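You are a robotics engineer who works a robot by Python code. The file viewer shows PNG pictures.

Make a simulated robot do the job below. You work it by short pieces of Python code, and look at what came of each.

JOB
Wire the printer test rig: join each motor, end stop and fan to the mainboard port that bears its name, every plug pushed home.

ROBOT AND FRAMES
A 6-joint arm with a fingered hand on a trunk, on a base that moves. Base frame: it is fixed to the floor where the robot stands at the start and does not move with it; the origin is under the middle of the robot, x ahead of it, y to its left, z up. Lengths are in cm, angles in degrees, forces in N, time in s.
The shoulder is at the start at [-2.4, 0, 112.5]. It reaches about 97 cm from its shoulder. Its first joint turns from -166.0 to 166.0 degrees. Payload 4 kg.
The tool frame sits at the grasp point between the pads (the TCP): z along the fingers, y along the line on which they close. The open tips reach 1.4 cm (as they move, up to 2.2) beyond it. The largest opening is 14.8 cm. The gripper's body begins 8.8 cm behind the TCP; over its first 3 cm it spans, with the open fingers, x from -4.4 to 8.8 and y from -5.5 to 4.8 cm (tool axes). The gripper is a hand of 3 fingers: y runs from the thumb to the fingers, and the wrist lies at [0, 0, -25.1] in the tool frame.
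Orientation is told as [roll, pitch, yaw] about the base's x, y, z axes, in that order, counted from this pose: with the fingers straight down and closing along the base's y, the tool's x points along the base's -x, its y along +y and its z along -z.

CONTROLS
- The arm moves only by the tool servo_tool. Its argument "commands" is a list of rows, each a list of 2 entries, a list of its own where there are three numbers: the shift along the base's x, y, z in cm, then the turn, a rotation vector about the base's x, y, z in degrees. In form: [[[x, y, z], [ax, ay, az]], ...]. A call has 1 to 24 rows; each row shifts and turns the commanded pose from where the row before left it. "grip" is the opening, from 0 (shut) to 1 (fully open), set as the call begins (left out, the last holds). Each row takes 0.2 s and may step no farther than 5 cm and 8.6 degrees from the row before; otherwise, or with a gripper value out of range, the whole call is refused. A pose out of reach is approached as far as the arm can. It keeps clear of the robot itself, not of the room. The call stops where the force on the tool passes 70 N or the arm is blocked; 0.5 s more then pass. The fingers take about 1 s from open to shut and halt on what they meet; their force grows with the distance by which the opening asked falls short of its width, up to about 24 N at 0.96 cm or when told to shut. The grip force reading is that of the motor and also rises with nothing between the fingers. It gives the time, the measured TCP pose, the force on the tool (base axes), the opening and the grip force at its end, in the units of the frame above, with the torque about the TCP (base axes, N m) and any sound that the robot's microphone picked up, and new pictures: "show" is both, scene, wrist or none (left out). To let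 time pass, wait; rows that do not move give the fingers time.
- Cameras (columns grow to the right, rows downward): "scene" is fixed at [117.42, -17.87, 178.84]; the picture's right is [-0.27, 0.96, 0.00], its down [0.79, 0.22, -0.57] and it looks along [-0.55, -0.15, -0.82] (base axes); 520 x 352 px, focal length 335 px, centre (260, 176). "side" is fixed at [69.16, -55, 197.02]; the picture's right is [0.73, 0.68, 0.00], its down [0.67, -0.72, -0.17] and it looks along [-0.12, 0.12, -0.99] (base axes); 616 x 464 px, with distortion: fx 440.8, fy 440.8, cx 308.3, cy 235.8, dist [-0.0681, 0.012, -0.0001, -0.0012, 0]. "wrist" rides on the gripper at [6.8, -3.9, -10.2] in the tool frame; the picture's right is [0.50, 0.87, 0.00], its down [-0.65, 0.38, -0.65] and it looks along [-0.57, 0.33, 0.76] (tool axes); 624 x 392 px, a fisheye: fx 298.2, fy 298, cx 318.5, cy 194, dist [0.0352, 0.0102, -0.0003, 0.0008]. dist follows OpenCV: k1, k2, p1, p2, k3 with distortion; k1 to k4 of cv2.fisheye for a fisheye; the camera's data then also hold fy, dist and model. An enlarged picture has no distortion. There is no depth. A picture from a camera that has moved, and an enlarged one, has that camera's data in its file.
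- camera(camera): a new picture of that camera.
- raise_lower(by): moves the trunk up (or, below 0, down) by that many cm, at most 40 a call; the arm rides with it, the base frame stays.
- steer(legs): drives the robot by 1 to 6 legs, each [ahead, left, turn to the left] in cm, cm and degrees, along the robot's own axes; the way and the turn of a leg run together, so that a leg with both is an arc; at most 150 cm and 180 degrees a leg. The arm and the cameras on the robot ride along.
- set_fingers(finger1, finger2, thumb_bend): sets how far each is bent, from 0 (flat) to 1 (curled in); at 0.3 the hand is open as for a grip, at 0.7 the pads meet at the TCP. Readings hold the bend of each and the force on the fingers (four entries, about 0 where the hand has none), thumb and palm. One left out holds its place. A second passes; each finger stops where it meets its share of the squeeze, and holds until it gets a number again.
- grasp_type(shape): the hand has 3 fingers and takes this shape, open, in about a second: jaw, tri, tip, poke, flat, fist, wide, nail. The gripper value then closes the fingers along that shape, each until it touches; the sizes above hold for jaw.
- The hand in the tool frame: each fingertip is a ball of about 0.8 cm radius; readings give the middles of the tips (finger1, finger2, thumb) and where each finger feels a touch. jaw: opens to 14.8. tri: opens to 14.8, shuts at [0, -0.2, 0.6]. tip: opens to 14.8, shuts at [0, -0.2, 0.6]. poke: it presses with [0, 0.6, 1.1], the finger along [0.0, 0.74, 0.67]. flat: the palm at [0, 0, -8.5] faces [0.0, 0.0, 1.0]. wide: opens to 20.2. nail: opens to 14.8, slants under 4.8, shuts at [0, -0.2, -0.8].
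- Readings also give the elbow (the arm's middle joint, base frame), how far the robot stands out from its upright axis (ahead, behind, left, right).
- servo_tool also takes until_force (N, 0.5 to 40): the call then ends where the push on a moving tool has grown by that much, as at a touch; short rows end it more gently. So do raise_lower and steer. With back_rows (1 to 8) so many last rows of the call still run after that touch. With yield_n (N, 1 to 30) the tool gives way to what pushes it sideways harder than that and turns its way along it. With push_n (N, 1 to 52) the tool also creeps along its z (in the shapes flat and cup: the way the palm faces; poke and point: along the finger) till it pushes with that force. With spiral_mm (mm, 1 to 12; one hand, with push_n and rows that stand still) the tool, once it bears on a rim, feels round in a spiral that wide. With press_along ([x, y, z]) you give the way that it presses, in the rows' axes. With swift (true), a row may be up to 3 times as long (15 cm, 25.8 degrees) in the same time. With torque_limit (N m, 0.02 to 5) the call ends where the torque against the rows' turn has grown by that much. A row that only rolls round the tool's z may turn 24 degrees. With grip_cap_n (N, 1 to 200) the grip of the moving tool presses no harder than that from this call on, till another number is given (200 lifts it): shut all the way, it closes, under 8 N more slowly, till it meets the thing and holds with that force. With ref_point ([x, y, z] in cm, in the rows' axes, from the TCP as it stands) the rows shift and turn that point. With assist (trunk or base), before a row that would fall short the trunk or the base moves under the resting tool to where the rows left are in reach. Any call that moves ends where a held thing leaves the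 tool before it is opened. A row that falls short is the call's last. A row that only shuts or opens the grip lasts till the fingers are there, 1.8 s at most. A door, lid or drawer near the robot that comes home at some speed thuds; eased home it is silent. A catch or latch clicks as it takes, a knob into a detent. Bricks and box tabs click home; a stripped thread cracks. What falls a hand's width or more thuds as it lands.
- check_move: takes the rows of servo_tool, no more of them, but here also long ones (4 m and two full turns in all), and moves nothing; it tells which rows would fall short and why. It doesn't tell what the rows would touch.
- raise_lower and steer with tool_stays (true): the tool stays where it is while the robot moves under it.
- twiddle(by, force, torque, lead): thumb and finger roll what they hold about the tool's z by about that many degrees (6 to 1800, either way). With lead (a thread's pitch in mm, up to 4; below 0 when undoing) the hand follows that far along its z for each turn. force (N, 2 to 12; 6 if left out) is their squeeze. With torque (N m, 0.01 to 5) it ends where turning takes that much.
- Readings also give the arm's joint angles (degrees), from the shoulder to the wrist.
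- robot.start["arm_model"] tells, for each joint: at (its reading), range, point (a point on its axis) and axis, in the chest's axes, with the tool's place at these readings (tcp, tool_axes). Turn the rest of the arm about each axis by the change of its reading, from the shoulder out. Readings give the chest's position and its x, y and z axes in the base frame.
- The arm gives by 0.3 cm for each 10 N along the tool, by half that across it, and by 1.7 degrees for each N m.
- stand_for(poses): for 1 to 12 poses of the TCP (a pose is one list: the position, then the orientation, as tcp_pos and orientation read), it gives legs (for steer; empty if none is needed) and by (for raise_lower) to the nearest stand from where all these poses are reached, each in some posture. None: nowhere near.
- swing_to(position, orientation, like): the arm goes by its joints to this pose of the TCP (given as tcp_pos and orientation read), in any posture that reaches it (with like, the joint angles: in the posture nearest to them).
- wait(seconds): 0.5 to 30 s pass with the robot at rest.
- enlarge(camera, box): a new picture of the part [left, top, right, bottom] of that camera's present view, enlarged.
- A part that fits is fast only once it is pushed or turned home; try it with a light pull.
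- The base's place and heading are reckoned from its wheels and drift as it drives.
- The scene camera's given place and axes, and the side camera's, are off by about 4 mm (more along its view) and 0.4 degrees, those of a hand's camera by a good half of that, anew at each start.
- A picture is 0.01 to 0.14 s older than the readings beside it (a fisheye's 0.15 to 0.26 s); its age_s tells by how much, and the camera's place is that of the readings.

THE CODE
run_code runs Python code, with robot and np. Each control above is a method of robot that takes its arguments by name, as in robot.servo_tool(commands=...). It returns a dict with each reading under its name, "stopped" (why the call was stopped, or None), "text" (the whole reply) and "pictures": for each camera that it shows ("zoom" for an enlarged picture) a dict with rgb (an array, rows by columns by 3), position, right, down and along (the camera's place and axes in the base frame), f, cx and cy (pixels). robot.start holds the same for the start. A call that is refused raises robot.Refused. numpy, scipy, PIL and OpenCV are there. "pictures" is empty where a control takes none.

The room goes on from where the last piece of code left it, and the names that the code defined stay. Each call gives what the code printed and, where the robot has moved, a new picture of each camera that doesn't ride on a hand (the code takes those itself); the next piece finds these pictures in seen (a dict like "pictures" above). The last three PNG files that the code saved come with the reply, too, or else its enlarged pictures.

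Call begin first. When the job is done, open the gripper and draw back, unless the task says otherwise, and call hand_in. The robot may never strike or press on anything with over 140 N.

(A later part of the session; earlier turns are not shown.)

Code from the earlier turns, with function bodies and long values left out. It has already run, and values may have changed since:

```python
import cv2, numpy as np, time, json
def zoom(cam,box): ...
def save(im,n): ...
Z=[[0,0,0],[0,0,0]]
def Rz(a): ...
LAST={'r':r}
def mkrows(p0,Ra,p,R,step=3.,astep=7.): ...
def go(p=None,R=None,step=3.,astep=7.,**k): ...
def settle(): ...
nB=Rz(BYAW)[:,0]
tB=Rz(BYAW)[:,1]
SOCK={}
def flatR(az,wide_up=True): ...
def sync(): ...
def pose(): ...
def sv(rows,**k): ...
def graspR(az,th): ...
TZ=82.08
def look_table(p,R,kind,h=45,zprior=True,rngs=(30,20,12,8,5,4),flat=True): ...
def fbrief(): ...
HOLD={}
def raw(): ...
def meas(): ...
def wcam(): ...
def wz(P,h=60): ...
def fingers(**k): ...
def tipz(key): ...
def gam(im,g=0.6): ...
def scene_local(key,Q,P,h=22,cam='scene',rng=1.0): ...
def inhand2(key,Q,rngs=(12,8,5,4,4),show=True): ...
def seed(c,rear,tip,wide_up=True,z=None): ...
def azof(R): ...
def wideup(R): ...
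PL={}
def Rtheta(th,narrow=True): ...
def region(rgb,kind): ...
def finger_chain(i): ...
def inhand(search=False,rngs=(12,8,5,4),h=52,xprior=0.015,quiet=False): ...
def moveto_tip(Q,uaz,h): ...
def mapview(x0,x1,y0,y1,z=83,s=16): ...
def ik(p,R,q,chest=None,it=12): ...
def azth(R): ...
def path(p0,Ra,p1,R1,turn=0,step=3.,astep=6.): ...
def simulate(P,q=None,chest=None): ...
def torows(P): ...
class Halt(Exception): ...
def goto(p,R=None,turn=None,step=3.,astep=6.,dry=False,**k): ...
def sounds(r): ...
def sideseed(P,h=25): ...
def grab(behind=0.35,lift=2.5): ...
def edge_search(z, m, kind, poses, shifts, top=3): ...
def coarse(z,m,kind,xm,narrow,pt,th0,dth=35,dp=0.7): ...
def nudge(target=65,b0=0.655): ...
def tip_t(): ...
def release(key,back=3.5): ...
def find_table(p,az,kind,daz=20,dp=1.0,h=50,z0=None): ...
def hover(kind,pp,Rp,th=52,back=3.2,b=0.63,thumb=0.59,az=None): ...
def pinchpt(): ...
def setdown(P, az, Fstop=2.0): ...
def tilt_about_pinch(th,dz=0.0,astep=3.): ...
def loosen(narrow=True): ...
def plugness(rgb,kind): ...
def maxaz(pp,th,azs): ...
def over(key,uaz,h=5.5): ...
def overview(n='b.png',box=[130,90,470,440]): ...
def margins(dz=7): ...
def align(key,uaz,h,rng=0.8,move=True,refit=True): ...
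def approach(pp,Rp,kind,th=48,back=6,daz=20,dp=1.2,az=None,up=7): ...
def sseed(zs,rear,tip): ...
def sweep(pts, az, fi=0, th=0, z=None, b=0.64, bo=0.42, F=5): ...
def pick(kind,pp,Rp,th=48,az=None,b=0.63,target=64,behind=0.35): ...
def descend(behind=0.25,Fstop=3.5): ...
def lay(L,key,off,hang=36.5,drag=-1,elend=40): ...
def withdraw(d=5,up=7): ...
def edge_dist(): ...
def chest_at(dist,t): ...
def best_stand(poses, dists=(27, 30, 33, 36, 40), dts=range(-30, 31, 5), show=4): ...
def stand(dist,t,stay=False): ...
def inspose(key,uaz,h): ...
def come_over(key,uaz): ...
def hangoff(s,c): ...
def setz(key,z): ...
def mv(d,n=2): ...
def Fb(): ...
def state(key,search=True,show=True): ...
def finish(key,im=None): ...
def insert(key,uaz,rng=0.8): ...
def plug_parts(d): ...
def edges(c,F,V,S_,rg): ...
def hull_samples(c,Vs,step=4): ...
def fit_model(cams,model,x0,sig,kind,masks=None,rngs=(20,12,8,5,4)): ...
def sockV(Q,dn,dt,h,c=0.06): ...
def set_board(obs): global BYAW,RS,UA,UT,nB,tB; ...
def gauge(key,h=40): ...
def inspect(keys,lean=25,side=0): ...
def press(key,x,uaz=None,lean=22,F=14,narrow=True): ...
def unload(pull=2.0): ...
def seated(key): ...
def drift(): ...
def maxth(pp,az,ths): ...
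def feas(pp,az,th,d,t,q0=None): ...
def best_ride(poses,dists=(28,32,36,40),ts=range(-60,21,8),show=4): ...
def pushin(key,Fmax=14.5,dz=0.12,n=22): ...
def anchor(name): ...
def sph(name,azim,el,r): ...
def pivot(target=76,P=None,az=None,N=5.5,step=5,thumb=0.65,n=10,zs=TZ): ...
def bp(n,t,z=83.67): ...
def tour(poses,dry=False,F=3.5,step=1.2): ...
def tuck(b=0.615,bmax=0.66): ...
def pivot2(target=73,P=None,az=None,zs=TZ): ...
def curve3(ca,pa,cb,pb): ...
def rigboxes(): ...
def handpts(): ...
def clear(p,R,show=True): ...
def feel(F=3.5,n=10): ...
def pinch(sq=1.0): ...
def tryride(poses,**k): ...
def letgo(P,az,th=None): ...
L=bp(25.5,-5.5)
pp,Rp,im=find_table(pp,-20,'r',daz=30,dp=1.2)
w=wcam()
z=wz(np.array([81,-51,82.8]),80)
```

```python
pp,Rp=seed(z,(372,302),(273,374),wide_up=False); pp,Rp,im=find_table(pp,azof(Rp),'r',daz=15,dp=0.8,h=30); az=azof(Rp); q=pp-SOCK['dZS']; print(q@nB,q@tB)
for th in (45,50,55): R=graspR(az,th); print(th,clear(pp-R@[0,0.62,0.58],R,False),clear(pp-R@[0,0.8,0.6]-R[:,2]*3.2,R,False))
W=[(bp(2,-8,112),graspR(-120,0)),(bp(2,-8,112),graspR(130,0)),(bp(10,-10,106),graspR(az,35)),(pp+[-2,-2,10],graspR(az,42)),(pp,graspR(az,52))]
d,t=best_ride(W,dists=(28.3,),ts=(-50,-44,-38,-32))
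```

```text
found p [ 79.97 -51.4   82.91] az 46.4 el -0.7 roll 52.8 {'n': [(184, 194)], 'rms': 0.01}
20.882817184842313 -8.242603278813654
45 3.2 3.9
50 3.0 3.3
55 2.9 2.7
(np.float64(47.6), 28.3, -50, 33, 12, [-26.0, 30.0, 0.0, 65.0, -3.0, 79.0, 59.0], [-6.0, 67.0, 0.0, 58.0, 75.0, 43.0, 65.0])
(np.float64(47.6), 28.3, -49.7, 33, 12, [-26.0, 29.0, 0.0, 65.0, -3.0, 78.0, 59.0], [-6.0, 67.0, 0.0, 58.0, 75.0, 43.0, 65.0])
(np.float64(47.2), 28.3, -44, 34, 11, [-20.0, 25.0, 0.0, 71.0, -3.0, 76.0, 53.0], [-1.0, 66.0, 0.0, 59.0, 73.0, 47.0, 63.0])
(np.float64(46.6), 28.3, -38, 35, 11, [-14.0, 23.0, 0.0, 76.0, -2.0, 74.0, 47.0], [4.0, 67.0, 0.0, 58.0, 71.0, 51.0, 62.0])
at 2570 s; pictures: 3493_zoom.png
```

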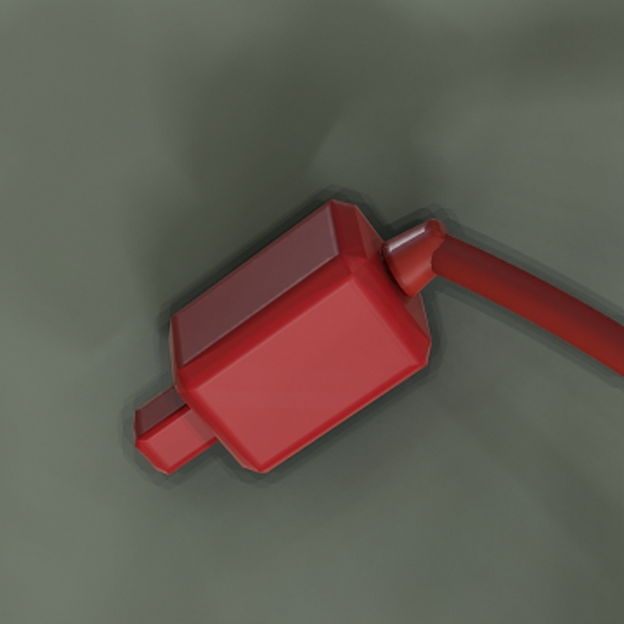

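```python
tour(W[:4],step=2.5)
pp,Rp,im=approach(pp,Rp,'r',th=50,dp=1.2,up=5,back=5); save(im,'a.png'); save(wcam()['rgb'],'b.png')
```

```text
t 2598.1 p [77.34, -54.05, 86.19] o [-50.0, 0.2, 136.5] F [0.3, -0.3, 0.2] T [0.02, 0.01, -0.01] w 3.75 ff 0.0 q [-3.5, 59.2, 0.0, 67.0, 72.7, 43.7, 64.2]   []
found p [ 79.96 -51.26  82.89] az 45.6 el -0.0 roll 50.2 {'n': [(145, 155)], 'rms': 0.006}
at 2598 s; pictures: scene, side, a.png, b.png
```

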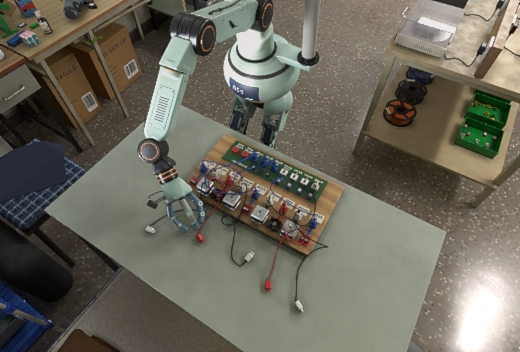

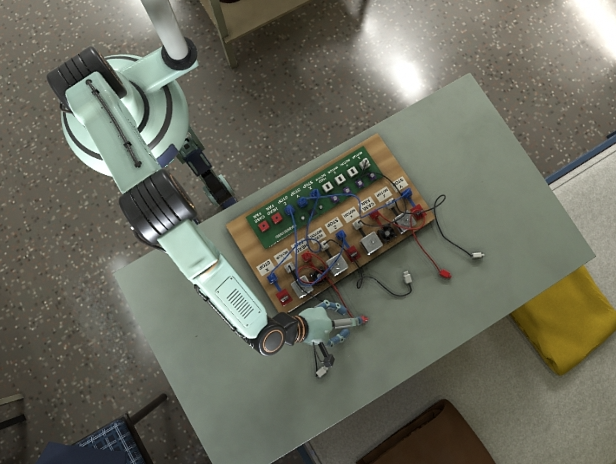

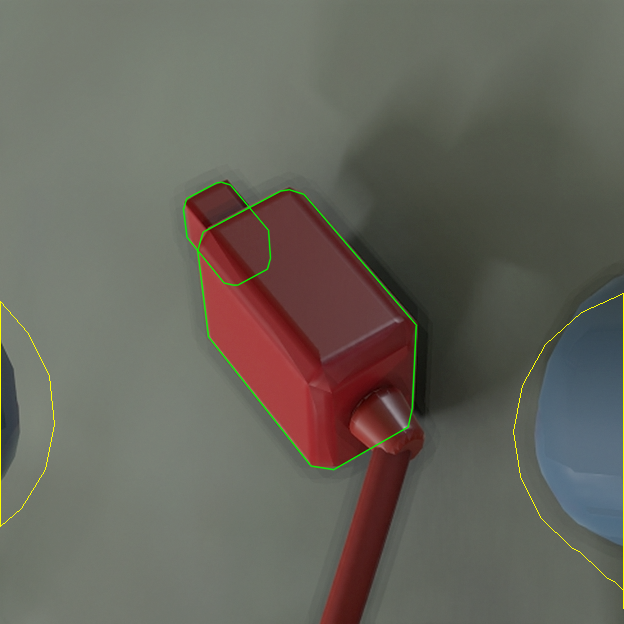

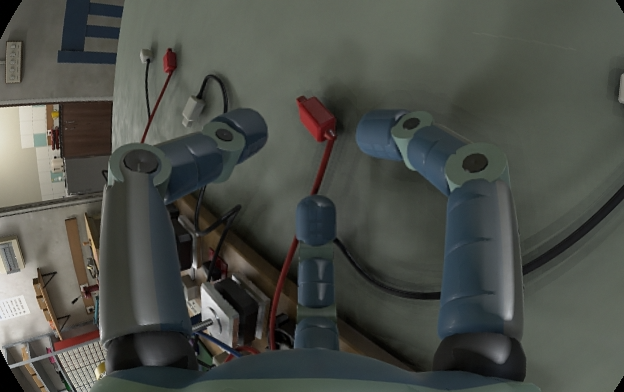

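```python
az=azof(Rp); th=52; R=graspR(az,th)
fingers(finger1=0.605,finger2=0.605,thumb_bend=0.59)
goto(pp-R@[0,0.8,0.6]-R[:,2]*3.2,R,step=1.5); settle()
pp,Rp,im0=look_table(pp,Rp,'r',rngs=(12,8,5,4),flat=False); PL.update(kind='r',p=pp,R=flatR(az,False),th=th)
descend(behind=0.3); ims=[wz(pp,50)['rgb']]
for b in (0.63,0.645,0.66,0.68,0.72):
    fingers(finger1=b,finger2=b); settle(); r=LAST['r']; print(b,r['fingertips'][:2],r['finger forces'][:2],r['mean force']); ims.append(wz(pp,50)['rgb'])
save(cv2.resize(np.vstack([np.hstack(ims[:3]),np.hstack(ims[3:])]),None,fx=0.7,fy=0.7,interpolation=cv2.INTER_AREA),'a.png')
```

```text
plug p [ 80.02 -51.01  82.91] az 41.4 el 4.3 roll 45.9 {'n': [(86, 158)], 'rms': 0.008}
down: tips z [83.12 83.14] F [0.09, -0.24, 0.67] touch None 
0.63 [[1.8, 1.03, 0.56], [-1.81, 1.0, 0.6]] [0.0, 0.1] [-0.32, 0.12, -0.1]
0.645 [[1.58, 0.87, 0.52], [-1.55, 0.93, 0.66]] [0.1, 0.0] [0.2, 0.25, 0.23]
0.66 [[1.34, 0.71, 0.58], [-1.39, 0.71, 0.66]] [0.0, 0.0] [-0.18, 0.22, 0.5]
0.68 [[0.98, 0.58, 0.58], [-0.95, 0.64, 0.65]] [0.1, 0.0] [-0.02, -0.22, 0.17]
0.72 [[0.67, 0.43, 0.5], [-0.76, 0.31, 0.43]] [0.0, 0.0] [-0.13, -0.2, 0.19]
at 2611 s; pictures: scene, side, a.png
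```

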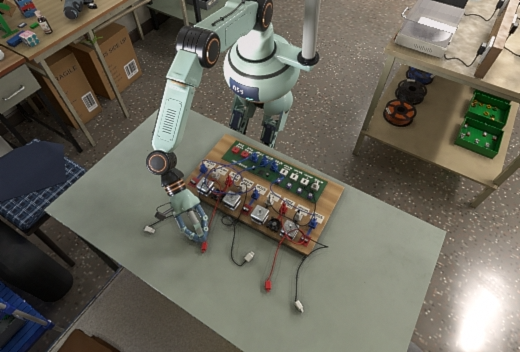

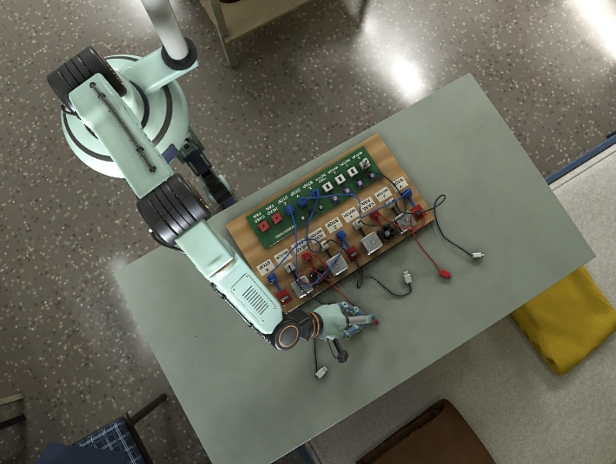

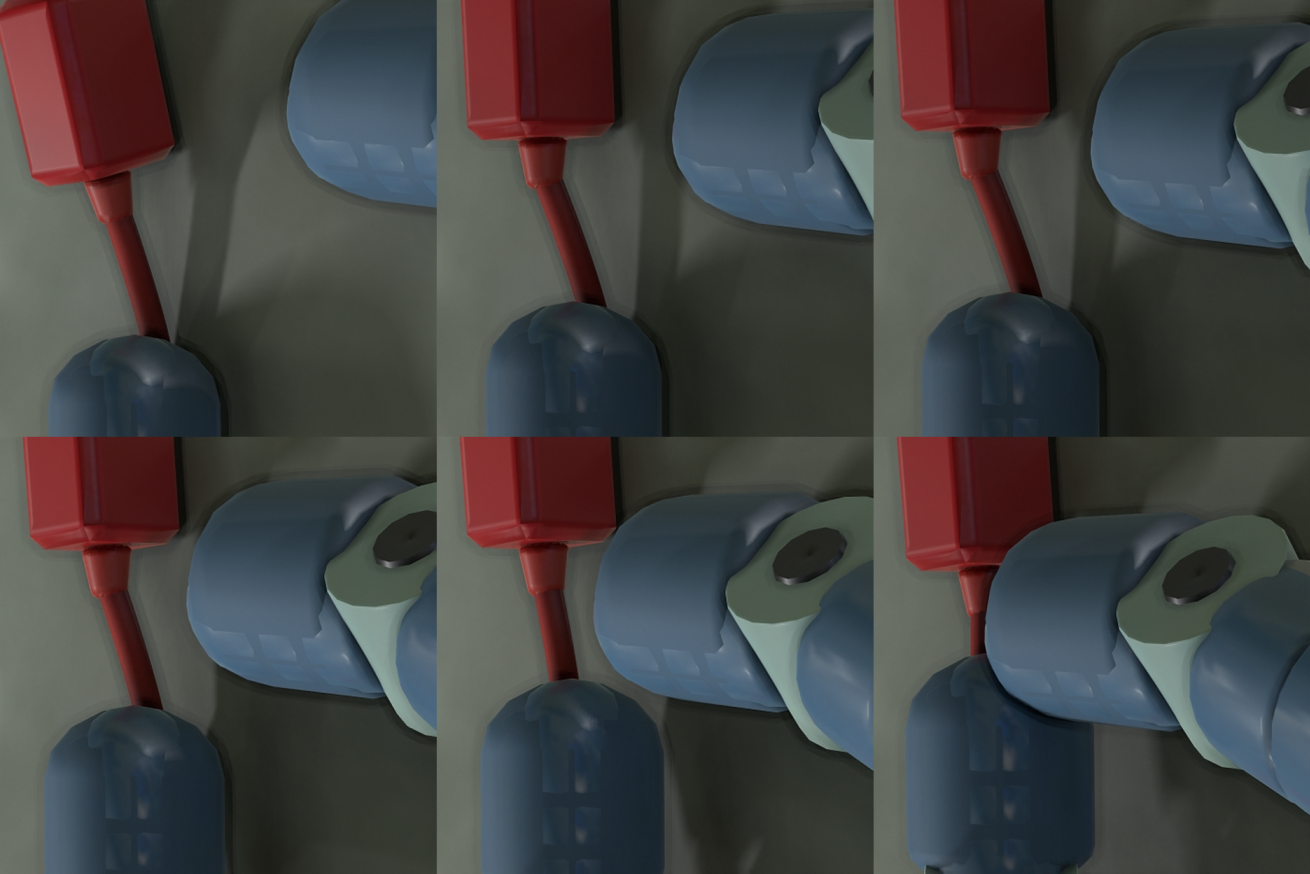

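```python
mv(np.array([0,0,0.6])); fingers(finger1=0.59,finger2=0.59); goto(pose()[0]+[0,0,7],step=1,until_force=4); settle()
w=wcam(); save(w['rgb'],'c.png'); z=wz(np.array([82,-50,82.8]),60); save(z['rgb'],'b.png')
```

```text
at 2616 s; pictures: scene, side, c.png, b.png
```

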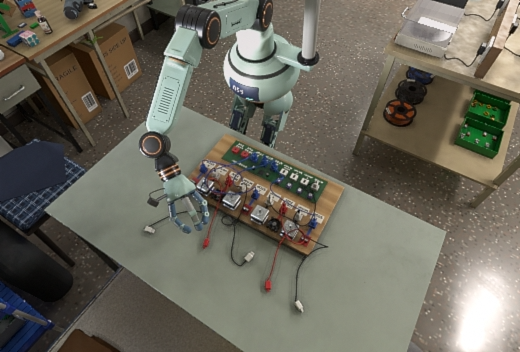

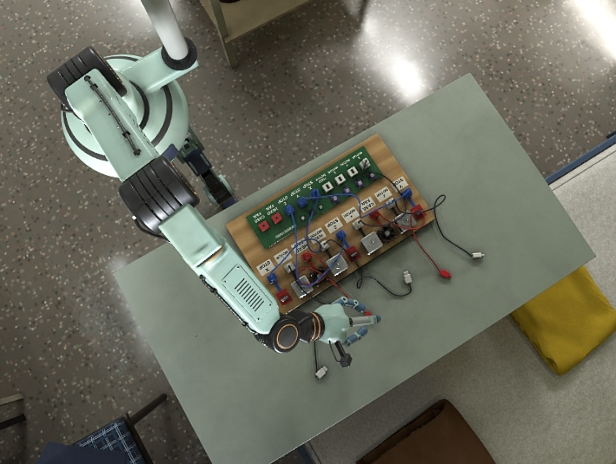

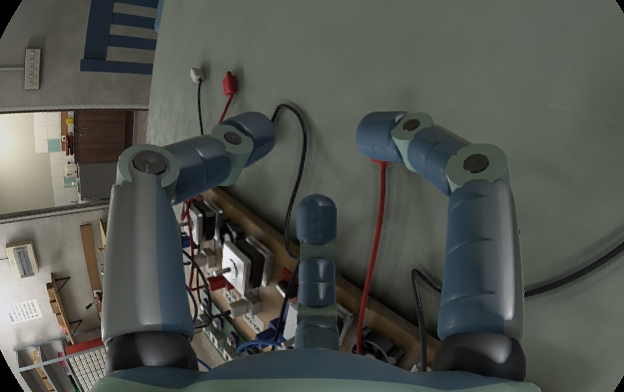

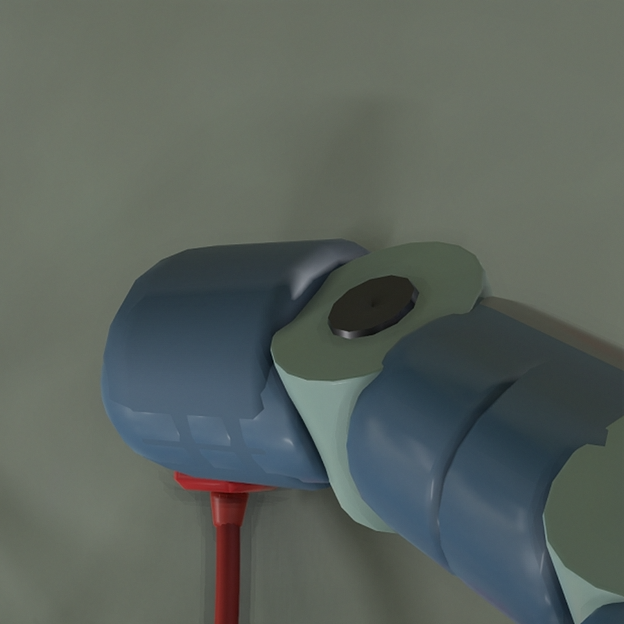

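```python
goto(pose()[0]+[-10,-2,18],graspR(55,25),step=2,until_force=4); stand(28.5,5)
zs=zoom('side',[350,295,400,340]); save(zs['rgb'],'a.png'); zc=zoom('scene',[185,225,225,260]); save(zc['rgb'],'b.png')
```

```text
base [19.15, -1.46, -17.8] None
stand [28.8  3.9]
at 2630 s; pictures: scene, side, a.png, b.png
```

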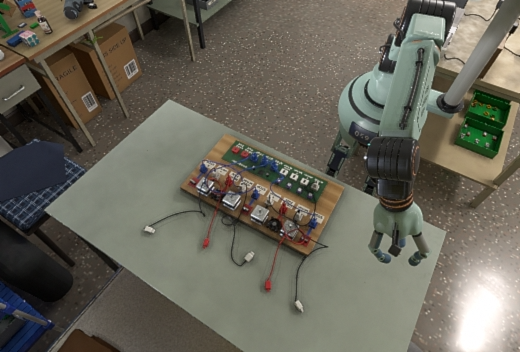

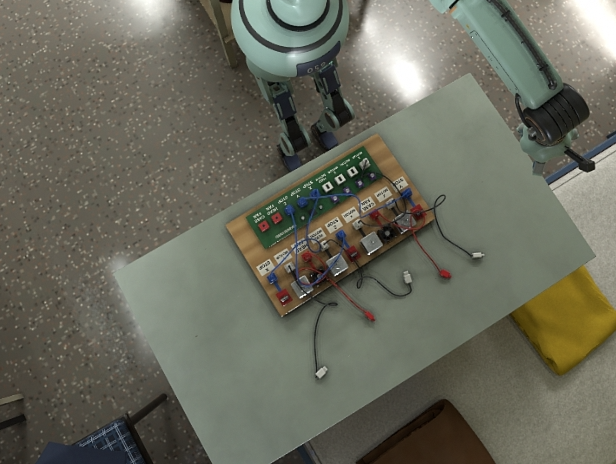

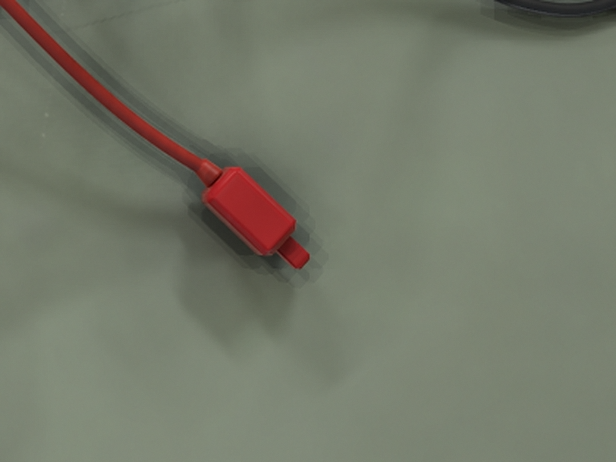

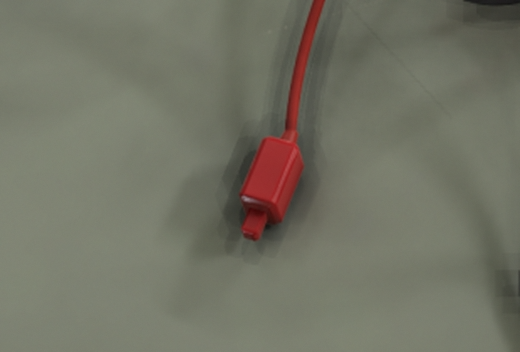

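```python
pp,Rp=sseed(zs,(216,182),(303,261)); az=azof(Rp); q=pp-SOCK['dZS']; print(q@nB,q@tB)
for th in (45,48,52,55): R=graspR(az,th); print(th,clear(pp-R@[0,0.62,0.58],R,False),clear(pp-R@[0,0.8,0.6]-R[:,2]*3.2,R,False))
W=[(bp(10,-4,108),graspR(az+10,30)),(pp+[-3,0,12],graspR(az,40)),(pp,graspR(az,50))]
tour(W,dry=True); tour(W[:2],step=2.5)
pp,Rp,im=approach(pp,Rp,'r',th=45,dp=2.0,up=5,back=5); save(im,'a.png'); save(wcam()['rgb'],'b.png')
```

```text
p [ 81.77 -47.49  82.88] az 0.8 el 0.0 roll 0.0
21.482429799178647 -3.974840358418509
45 2.3 2.4
48 1.6 1.8
52 0.6 1.1
55 -0.1 0.4
[ 71. -44. 108.] [ 32.  36.   0.  67.  35.  59. 106.] 51 3 0.0
[ 79. -47.  95.] [28. 52.  0. 62. 52. 41. 99.] 59 3 0.0
[ 82. -47.  83.] [28. 67.  0. 57. 80. 37. 72.] 51 6 0.0
t 2658.6 p [78.31, -47.58, 86.36] o [-44.9, 0.0, 90.7] F [0.5, 0.1, 0.0] T [0.0, 0.01, -0.02] w 3.74 ff 0.0 q [29.2, 59.1, 0.0, 65.7, 71.8, 36.4, 77.2]   []
found p [ 80.95 -49.54  82.6 ] az -11.0 el -3.8 roll 85.6 {'n': [(70, 173)], 'rms': 0.015}
at 2659 s; pictures: scene, side, a.png, b.png
```

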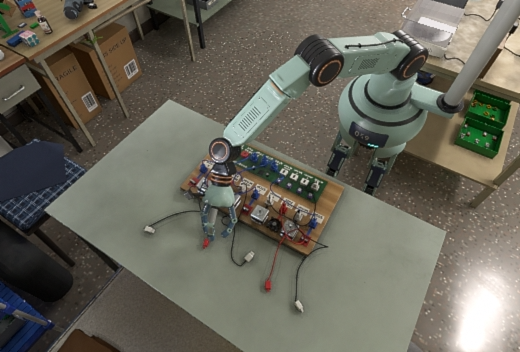

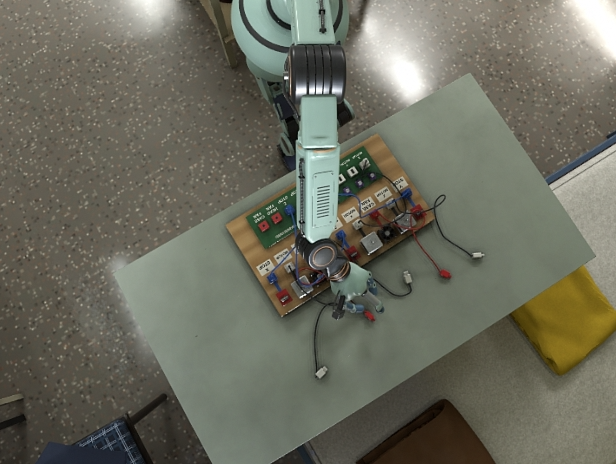

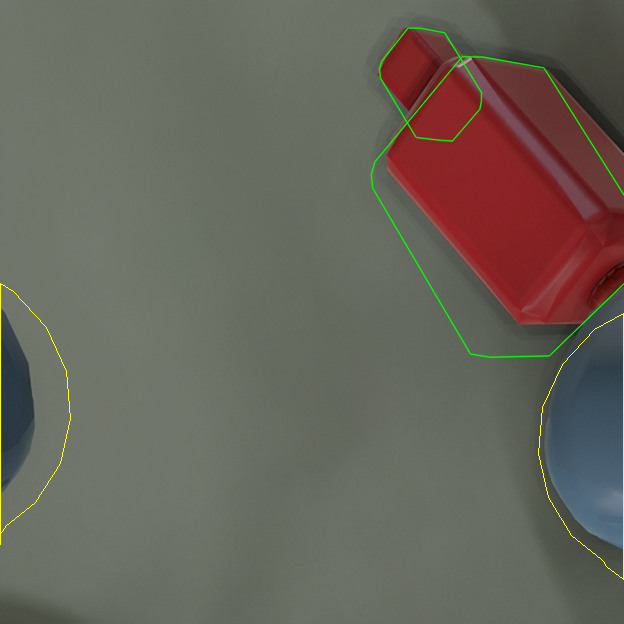

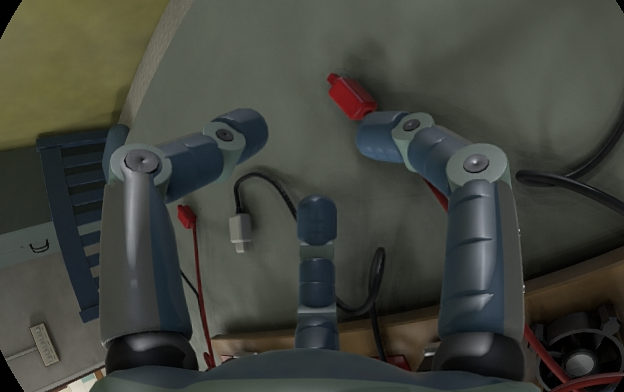

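```python
pp=np.array([80.9,-49.8,TZ+0.8]); R=graspR(0,45); goto(pp-R[:,2]*5.5,R,step=1,until_force=4); settle()
pp,Rp,im=find_table(pp,0,'r',daz=15,dp=1.0); save(im,'a.png'); save(wcam()['rgb'],'b.png')
```

```text
found p [ 80.55 -49.88  82.8 ] az -2.8 el -0.5 roll -0.7 {'n': [(150, 160)], 'rms': 0.007}
at 2661 s; pictures: scene, side, a.png, b.png
```

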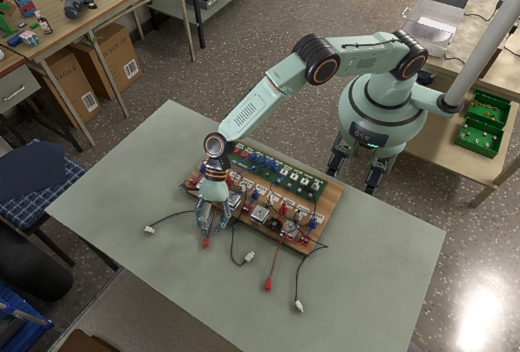

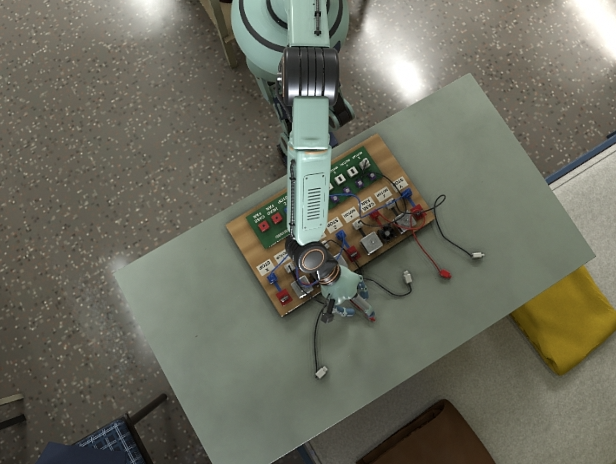

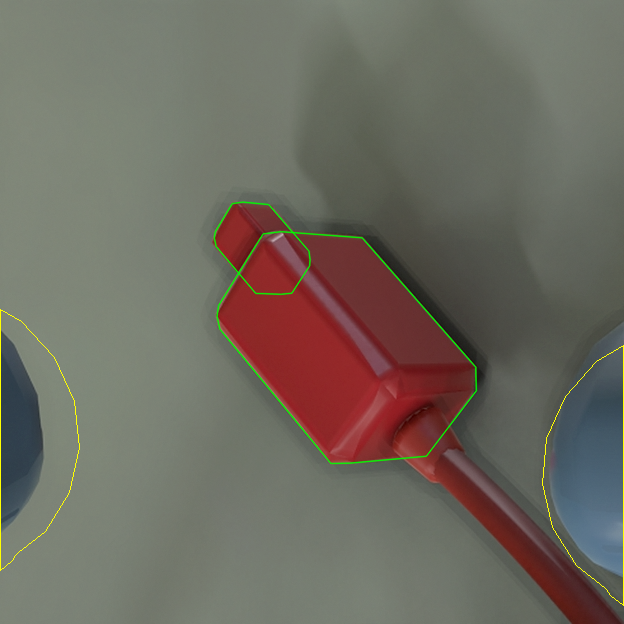

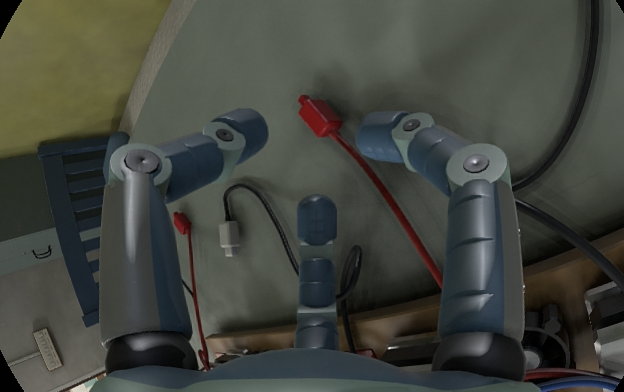

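```python
pick('r',pp,Rp,th=47,target=0)
goto(pose()[0]+[-1,0,6],graspR(0,38),step=1,until_force=4)
P=bp(20,-9,TZ+2.7); clear(P,graspR(105,-45))
W=[(bp(12,-8,102),graspR(10,30)),(bp(10,-8,103),graspR(70,5)),(bp(15,-9,99),graspR(105,-35)),(P+[0,0,3],graspR(105,-44))]
d,t=best_stand(W,dists=(28,30),dts=range(-40,11,8))
```

```text
plug p [ 80.62 -49.96  82.81] az -2.7 el -0.5 roll -0.5 {'n': [(122, 158)], 'rms': 0.007}
down: tips z [83.03 83.09] F [0.31, -0.44, 0.49] touch None 
before squeeze [82.76 82.82] [-0.27, -0.2, 0.59]
inhand p [-0.11 -0.13  0.58] xm -0.11 theta 45.0 ax -0.0 roll 3.7 pinch along -0.26 up -0.01 {'n': [(102, 158)], 'rms': 0.011}
inhand p [-0.11 -0.13  0.57] xm -0.11 theta 44.9 ax 0.0 roll 3.6 pinch along -0.26 up -0.01 {'n': [(102, 159)], 'rms': 0.011}
bend [0.71, 0.69, 0.59] tips [[1.01, 0.01, 0.32], [-1.18, 0.11, 0.48], [-0.06, -2.79, 0.65]] ff [9.3, 9.3, 0.0, 0.0, 0.1, 0.1] touch [[0.46, 0.1, 0.28], [-0.75, 0.11, 0.48], None] F [-0.6, 0.4, -0.5]
[(4.1, 'motordFM', [-3.2, -2.2, -8.8]), (4.2, 'motordFM', [-3.2, -2.2, -11.2])]
(np.float64(46.38684156031677), 30, -4.1, 28, 12, [6.0, 61.0, 0.0, 57.0, -57.0, 39.0, 93.0])
(np.float64(46.193082908039294), 28, -4.1, 34, 13, [6.0, 57.0, 0.0, 65.0, -62.0, 37.0, 98.0])
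(np.float64(45.08465075219381), 30, -12.1, 36, 13, [-1.0, 59.0, 0.0, 60.0, -59.0, 44.0, 99.0])
(np.float64(44.913361776324585), 28, -12.1, 40, 13, [-1.0, 56.0, 0.0, 67.0, -63.0, 42.0, 104.0])
at 2674 s; pictures: scene, side, a.png
```

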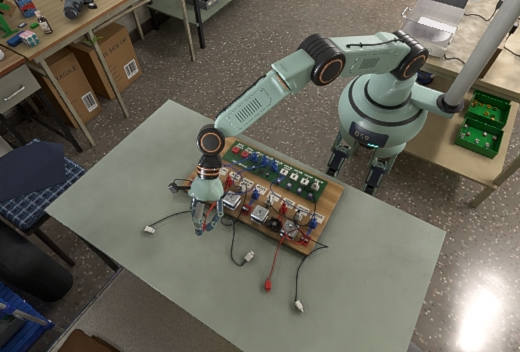

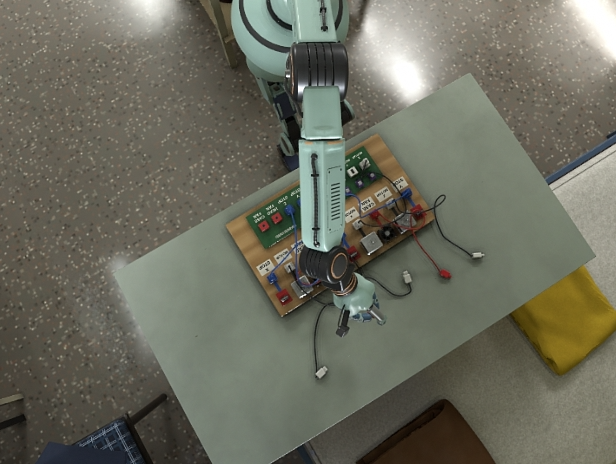

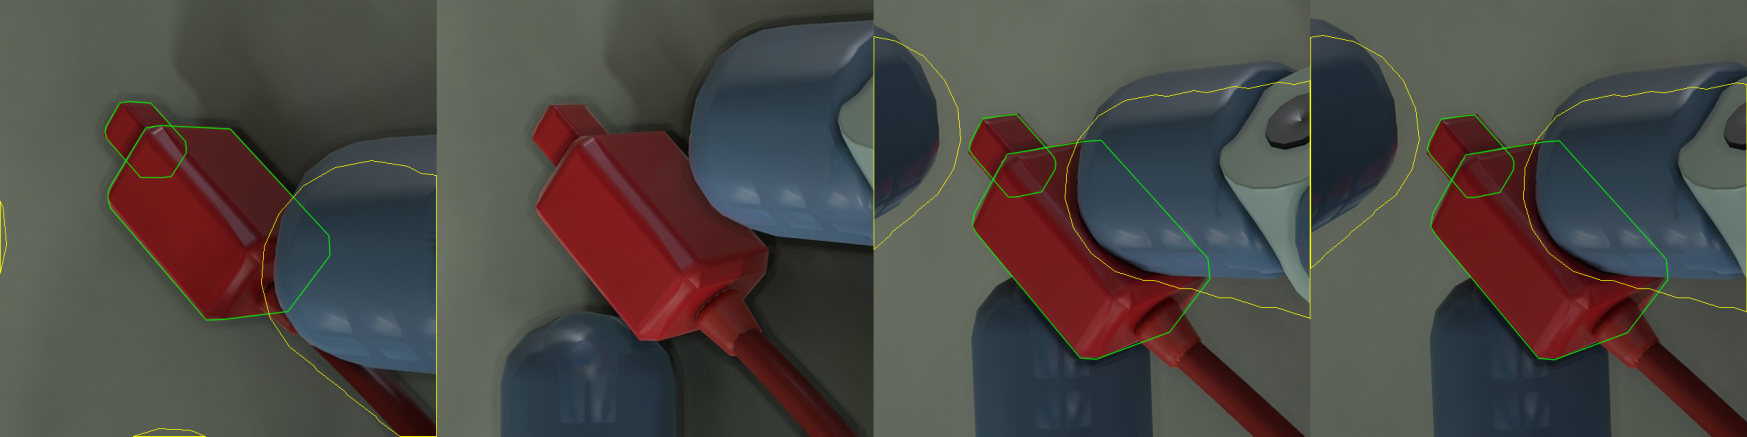

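```python
stand(29,-6,True); tour(W); settle()
b=tuck(); print(b); save(inhand(),'a.png'); fbrief()
```

```text
base [16.41, -10.62, -17.8] None
stand [28.9 -5.7]
  thumb 0.615 below tip by 0.70 f 0.0 theta 39.7 up -0.06
  thumb 0.623 below tip by 0.59 f 0.1 theta 38.2 up -0.03
  thumb 0.631 below tip by 0.50 f 1.6 theta 39.4 up -0.04
  thumb 0.639 below tip by 0.50 f 1.6 theta 39.7 up -0.01
  thumb 0.647 below tip by -0.17 f 2.3 theta 46.6 up 0.09
0.647
inhand p [-0.12  0.08  0.65] xm -0.11 theta 46.4 ax 1.3 roll 1.3 pinch along -0.30 up 0.10 {'n': [(58, 158)], 'rms': 0.007}
bend [0.7, 0.68, 0.64] tips [[0.95, 0.13, 0.27], [-1.2, 0.3, 0.47], [-0.02, -1.65, 0.29]] ff [9.7, 9.9, 0.0, 0.0, 2.3, 0.0] touch [[0.49, 0.19, 0.37], [-0.71, 0.27, 0.51], [0.14, -1.17, 0.87]] F [-1.4, 0.0, -0.1]
at 2702 s; pictures: scene, side, a.png
```

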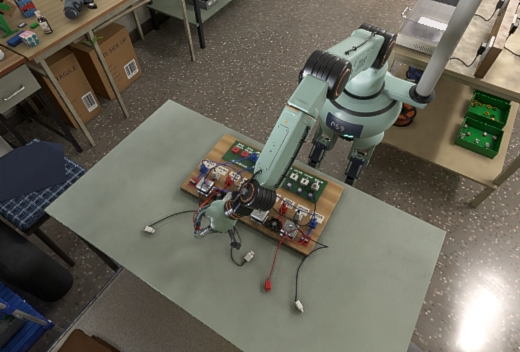

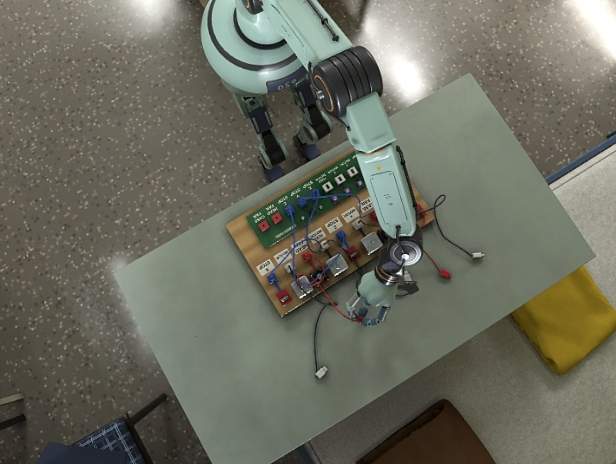

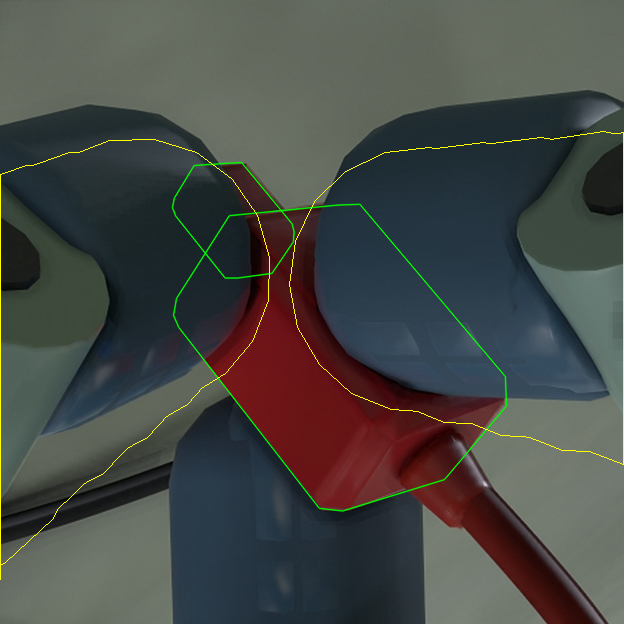

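```python
save(pivot(73,P=(P-nB*1.5)[:2],az=105,thumb=0.647),'b.png'); fbrief(); save(zoom('side',[275,235,385,335])['rgb'],'c.png')
```

```text
stands: tip z 82.11 [0.9, -2.93, 8.17] [9.4, 9.3, 0.0, 0.0, 8.6, 0.0]
  th -38 theta 45.1 lean 6.5 along -0.31 up 0.04 [0.46, -2.28, 7.38] 6.8 [(68, 160)]
  th -38 theta 47.5 lean 4.1 along -0.30 up 0.05 [1.03, -3.53, 8.17] 7.0 [(69, 157)]
  th -34 theta 45.0 lean 11.3 along -0.28 up 0.03 [0.12, -2.64, 8.29] 6.0 [(71, 159)]
  th -34 theta 49.7 lean 6.6 along -0.27 up 0.05 [0.77, -2.93, 7.74] 5.4 [(71, 155)]
  th -34 theta 46.6 lean 9.7 along -0.28 up 0.04 [0.21, -2.98, 7.51] 5.3 [(71, 157)]
  th -34 theta 49.6 lean 6.7 along -0.27 up 0.05 [0.2, -3.53, 8.04] 5.4 [(72, 155)]
  th -34 theta 44.3 lean 12.1 along -0.27 up 0.04 [0.5, -2.76, 7.54] 5.4 [(71, 161)]
  th -34 theta 48.5 lean 7.8 along -0.28 up -0.00 [1.32, -2.79, 7.79] 5.4 [(71, 155)]
  th -34 theta 45.7 lean 10.6 along -0.28 up -0.01 [0.92, -3.3, 8.63] 5.7 [(74, 158)]
  th -34 theta 49.5 lean 6.9 along -0.27 up -0.01 [1.01, -3.59, 8.23] 5.7 [(72, 154)]
inhand p [-0.12  0.02  0.64] xm -0.12 theta 44.7 ax -1.3 roll 3.8 pinch along -0.35 up 0.01 {'n': [(99, 157)], 'rms': 0.01}
bend [0.7, 0.68, 0.6] tips [[0.93, 0.11, 0.29], [-1.27, 0.4, 0.47], [-0.01, -2.68, 0.68]] ff [9.2, 9.2, 0.0, 0.1, 0.0, 0.0] touch [[0.49, 0.24, 0.4], [-0.68, 0.31, 0.47], None] F [-0.5, -0.6, 0.2]
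at 2722 s; pictures: scene, side, b.png, c.png
```

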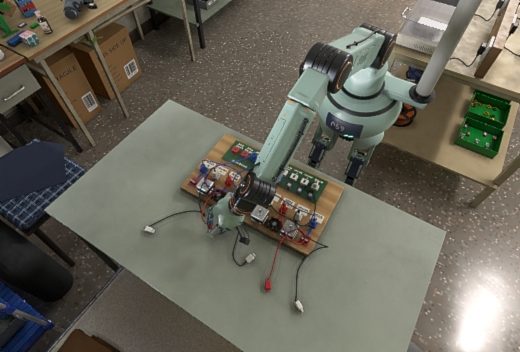

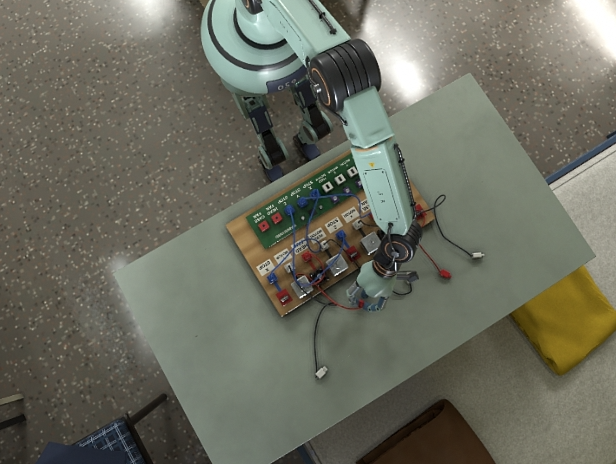

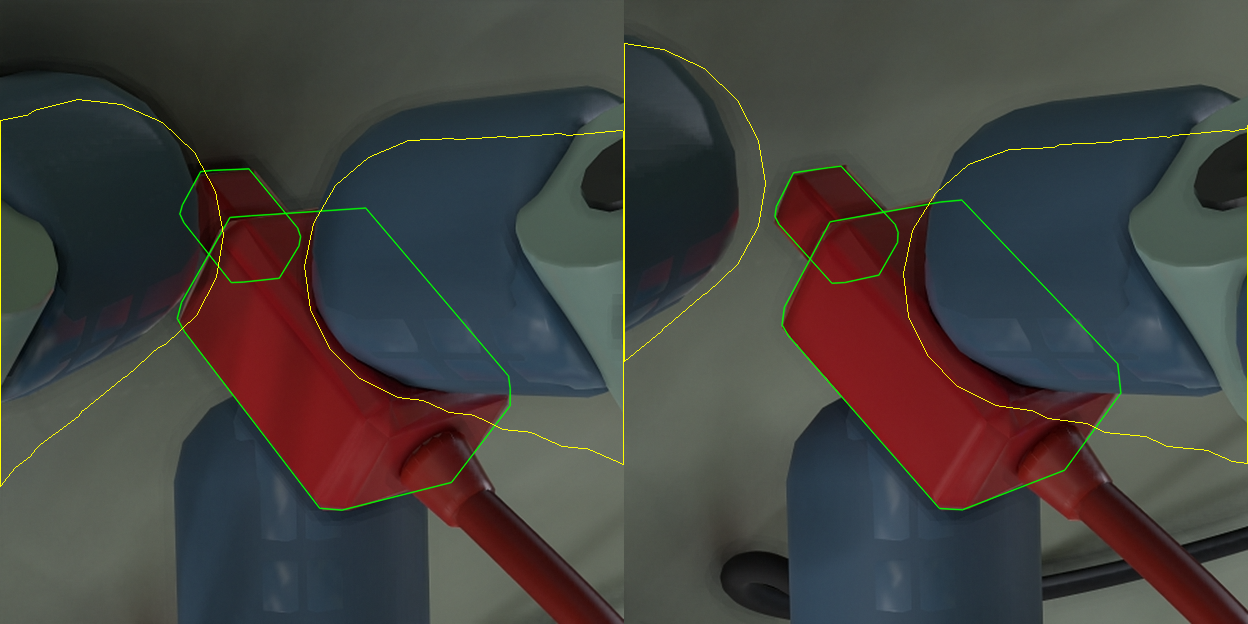

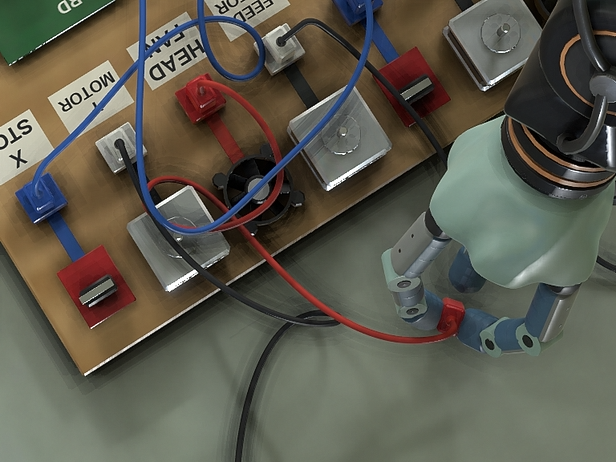

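```python
def nudge2(target=58,b=0.62,db=0.008,bmax=0.71):
    while b<bmax:
        fingers(thumb_bend=b); settle(); im=inhand(True,quiet=True); r=LAST['r']; a=HOLD['R'][:,0]; pn=pinchpt()-HOLD['p']; up=pn@np.cross([1,0,0],a)
        print('  thumb %.3f y %.2f f %.1f theta %.1f along %.2f up %.2f'%(b,r['fingertips'][2][1],r['finger forces'][4],HOLD['theta'],pn@a,up),HOLD['q']['n'])
        if HOLD['theta']>=target or up>0.3: break
        b+=db
    fingers(thumb_bend=0.6); settle(); return inhand(True)
goto(pose()[0]+[0,0,2],step=1)
save(nudge2(62),'a.png'); fbrief()
```

```text
thumb 0.620 y -2.22 f 0.0 theta 43.6 along -0.35 up 0.01 [(76, 159)]
  thumb 0.628 y -2.22 f 0.0 theta 44.0 along -0.34 up -0.03 [(77, 160)]
  thumb 0.636 y -2.16 f 0.1 theta 43.4 along -0.34 up -0.03 [(73, 159)]
  thumb 0.644 y -1.92 f 1.6 theta 44.0 along -0.35 up 0.06 [(66, 159)]
  thumb 0.652 y -1.49 f 2.8 theta 49.9 along -0.26 up -0.01 [(60, 156)]
  thumb 0.660 y -1.64 f 2.7 theta 54.5 along -0.27 up -0.01 [(63, 154)]
  thumb 0.668 y -1.69 f 1.6 theta 50.9 along -0.30 up -0.01 [(62, 153)]
  thumb 0.676 y -1.40 f 0.1 theta 73.6 along -0.19 up 0.13 [(54, 144)]
inhand p [-0.11  0.27  0.61] xm -0.10 theta 74.8 ax -1.5 roll 5.8 pinch along -0.16 up 0.10 {'n': [(81, 142)], 'rms': 0.013}
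bend [0.71, 0.69, 0.6] tips [[0.93, 0.06, 0.32], [-1.09, 0.37, 0.54], [0.0, -2.58, 0.64]] ff [8.2, 8.3, 0.0, 0.0, 0.0, 0.1] touch [[0.43, 0.19, 0.85], [-0.65, 0.39, 0.65], None] F [0.8, -0.2, -0.3]
at 2740 s; pictures: scene, side, a.png
```

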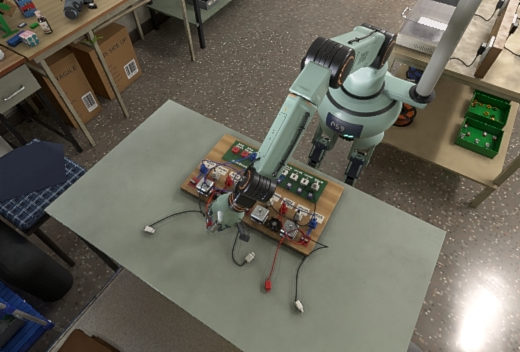

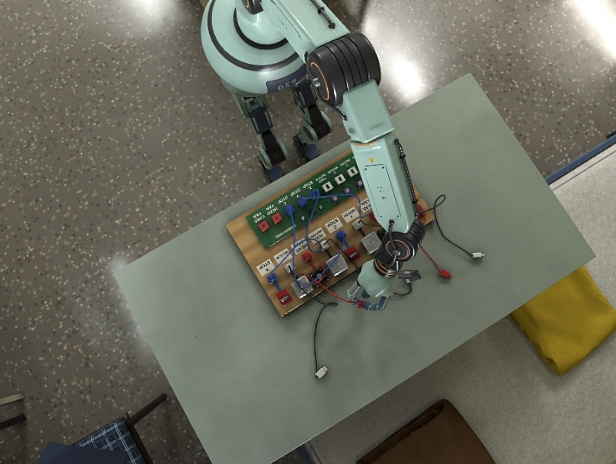

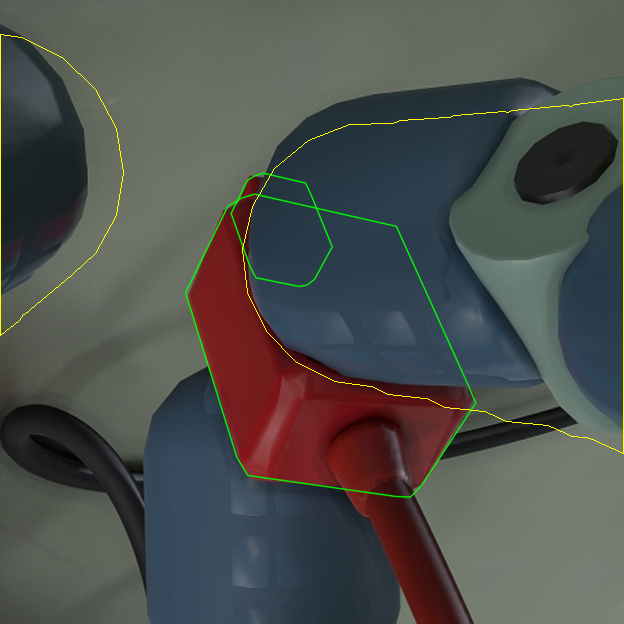

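```python
def pivot_back(target=56,P=None,az=None,N=5.5,step=5,thumb=0.63,n=8,zs=TZ):
    p,R=meas(); az=azth(R)[0] if az is None else az
    P=(p+R@HOLD['p'])[:2] if P is None else P
    fingers(thumb_bend=thumb); R=graspR(az,HOLD['theta']-90); tg=np.array([P[0],P[1],zs])-R@tip_t()
    goto(tg+[0,0,2.5],R,step=1.0,astep=5,until_force=4); settle(); sv([Z]); inhand(quiet=True)
    R=graspR(az,HOLD['theta']-90); tg=np.array([P[0],P[1],zs])-R@tip_t()
    goto(tg+[0,0,0.35],R,step=0.6,until_force=4); settle()
    for i in range(12):
        r=mv(np.array([0,0,-0.1]))
        if r['mean force'][2]>N-1: break
    A=Rz(az)[:,0]; lean=0
    for i in range(n):
        p,R=pose(); pin=pinchpt(); P0=p+R@pin; Rn=graspR(az,azth(R)[1]-(step if lean>-5 else 0))
        P0=P0+[0,0,np.clip((LAST['r']['mean force'][2]-N)*0.03,-0.08,0.08)]+A*np.clip(np.radians(lean-2)*2.3,-0.25,0.1)
        rows=mkrows(p,R,P0-Rn@pin,Rn,1,2.6); r=sv(rows+[Z,Z]); im=inhand(True,quiet=True); p,R=meas(); a=R@HOLD['R'][:,0]
        pn=pinchpt()-HOLD['p']; at=HOLD['R'][:,0]; lean=np.degrees(a@A)
        print('  th %.0f theta %.1f lean %.1f along %.2f up %.2f'%(azth(R)[1],HOLD['theta'],lean,pn@at,pn@np.cross([1,0,0],at)),r['mean force'],r['finger forces'][4],HOLD['q']['n'])
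        if HOLD['theta']<=target or abs(lean)>18: break
    go(pose()[0]+[0,0,2.0],step=0.5); fingers(thumb_bend=0.6); settle(); return np.hstack([im,inhand(True)])
save(pivot_back(58,P=(P-nB*2.5)[:2],az=115),'a.png'); fbrief()
```

```text
th -21 theta 70.7 lean -1.3 along -0.20 up 0.20 [-0.07, 1.08, 4.98] 0.0 [(81, 143)]
  th -26 theta 65.7 lean -1.2 along -0.18 up 0.24 [-0.79, 1.25, 4.41] 0.0 [(73, 145)]
  th -31 theta 66.5 lean -7.2 along -0.22 up 0.23 [-0.21, 1.32, 5.48] 4.3 [(72, 145)]
  th -31 theta 67.3 lean -7.8 along -0.27 up 0.21 [-0.7, 2.33, 5.38] 4.9 [(72, 146)]
  th -31 theta 66.9 lean -7.4 along -0.27 up 0.21 [-1.19, 2.43, 6.67] 5.3 [(71, 145)]
  th -31 theta 67.9 lean -8.4 along -0.25 up 0.23 [-1.11, 1.31, 4.68] 4.7 [(70, 144)]
  th -31 theta 67.6 lean -8.1 along -0.20 up 0.25 [-1.23, 2.38, 6.04] 5.3 [(71, 144)]
  th -31 theta 67.6 lean -8.2 along -0.20 up 0.25 [-1.69, 2.59, 5.64] 5.3 [(72, 145)]
inhand p [-0.14  0.23  0.57] xm -0.13 theta 68.8 ax -3.2 roll 6.3 pinch along -0.20 up 0.17 {'n': [(82, 144)], 'rms': 0.014}
bend [0.71, 0.69, 0.6] tips [[0.92, -0.09, 0.26], [-1.01, 0.39, 0.39], [-0.03, -2.5, 0.64]] ff [8.1, 8.2, 0.0, 0.1, 0.0, 0.0] touch [[0.37, 0.11, 0.7], [-0.75, 0.39, 0.57], None] F [0.4, -0.1, 0.9]
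at 2765 s; pictures: scene, side, a.png
```

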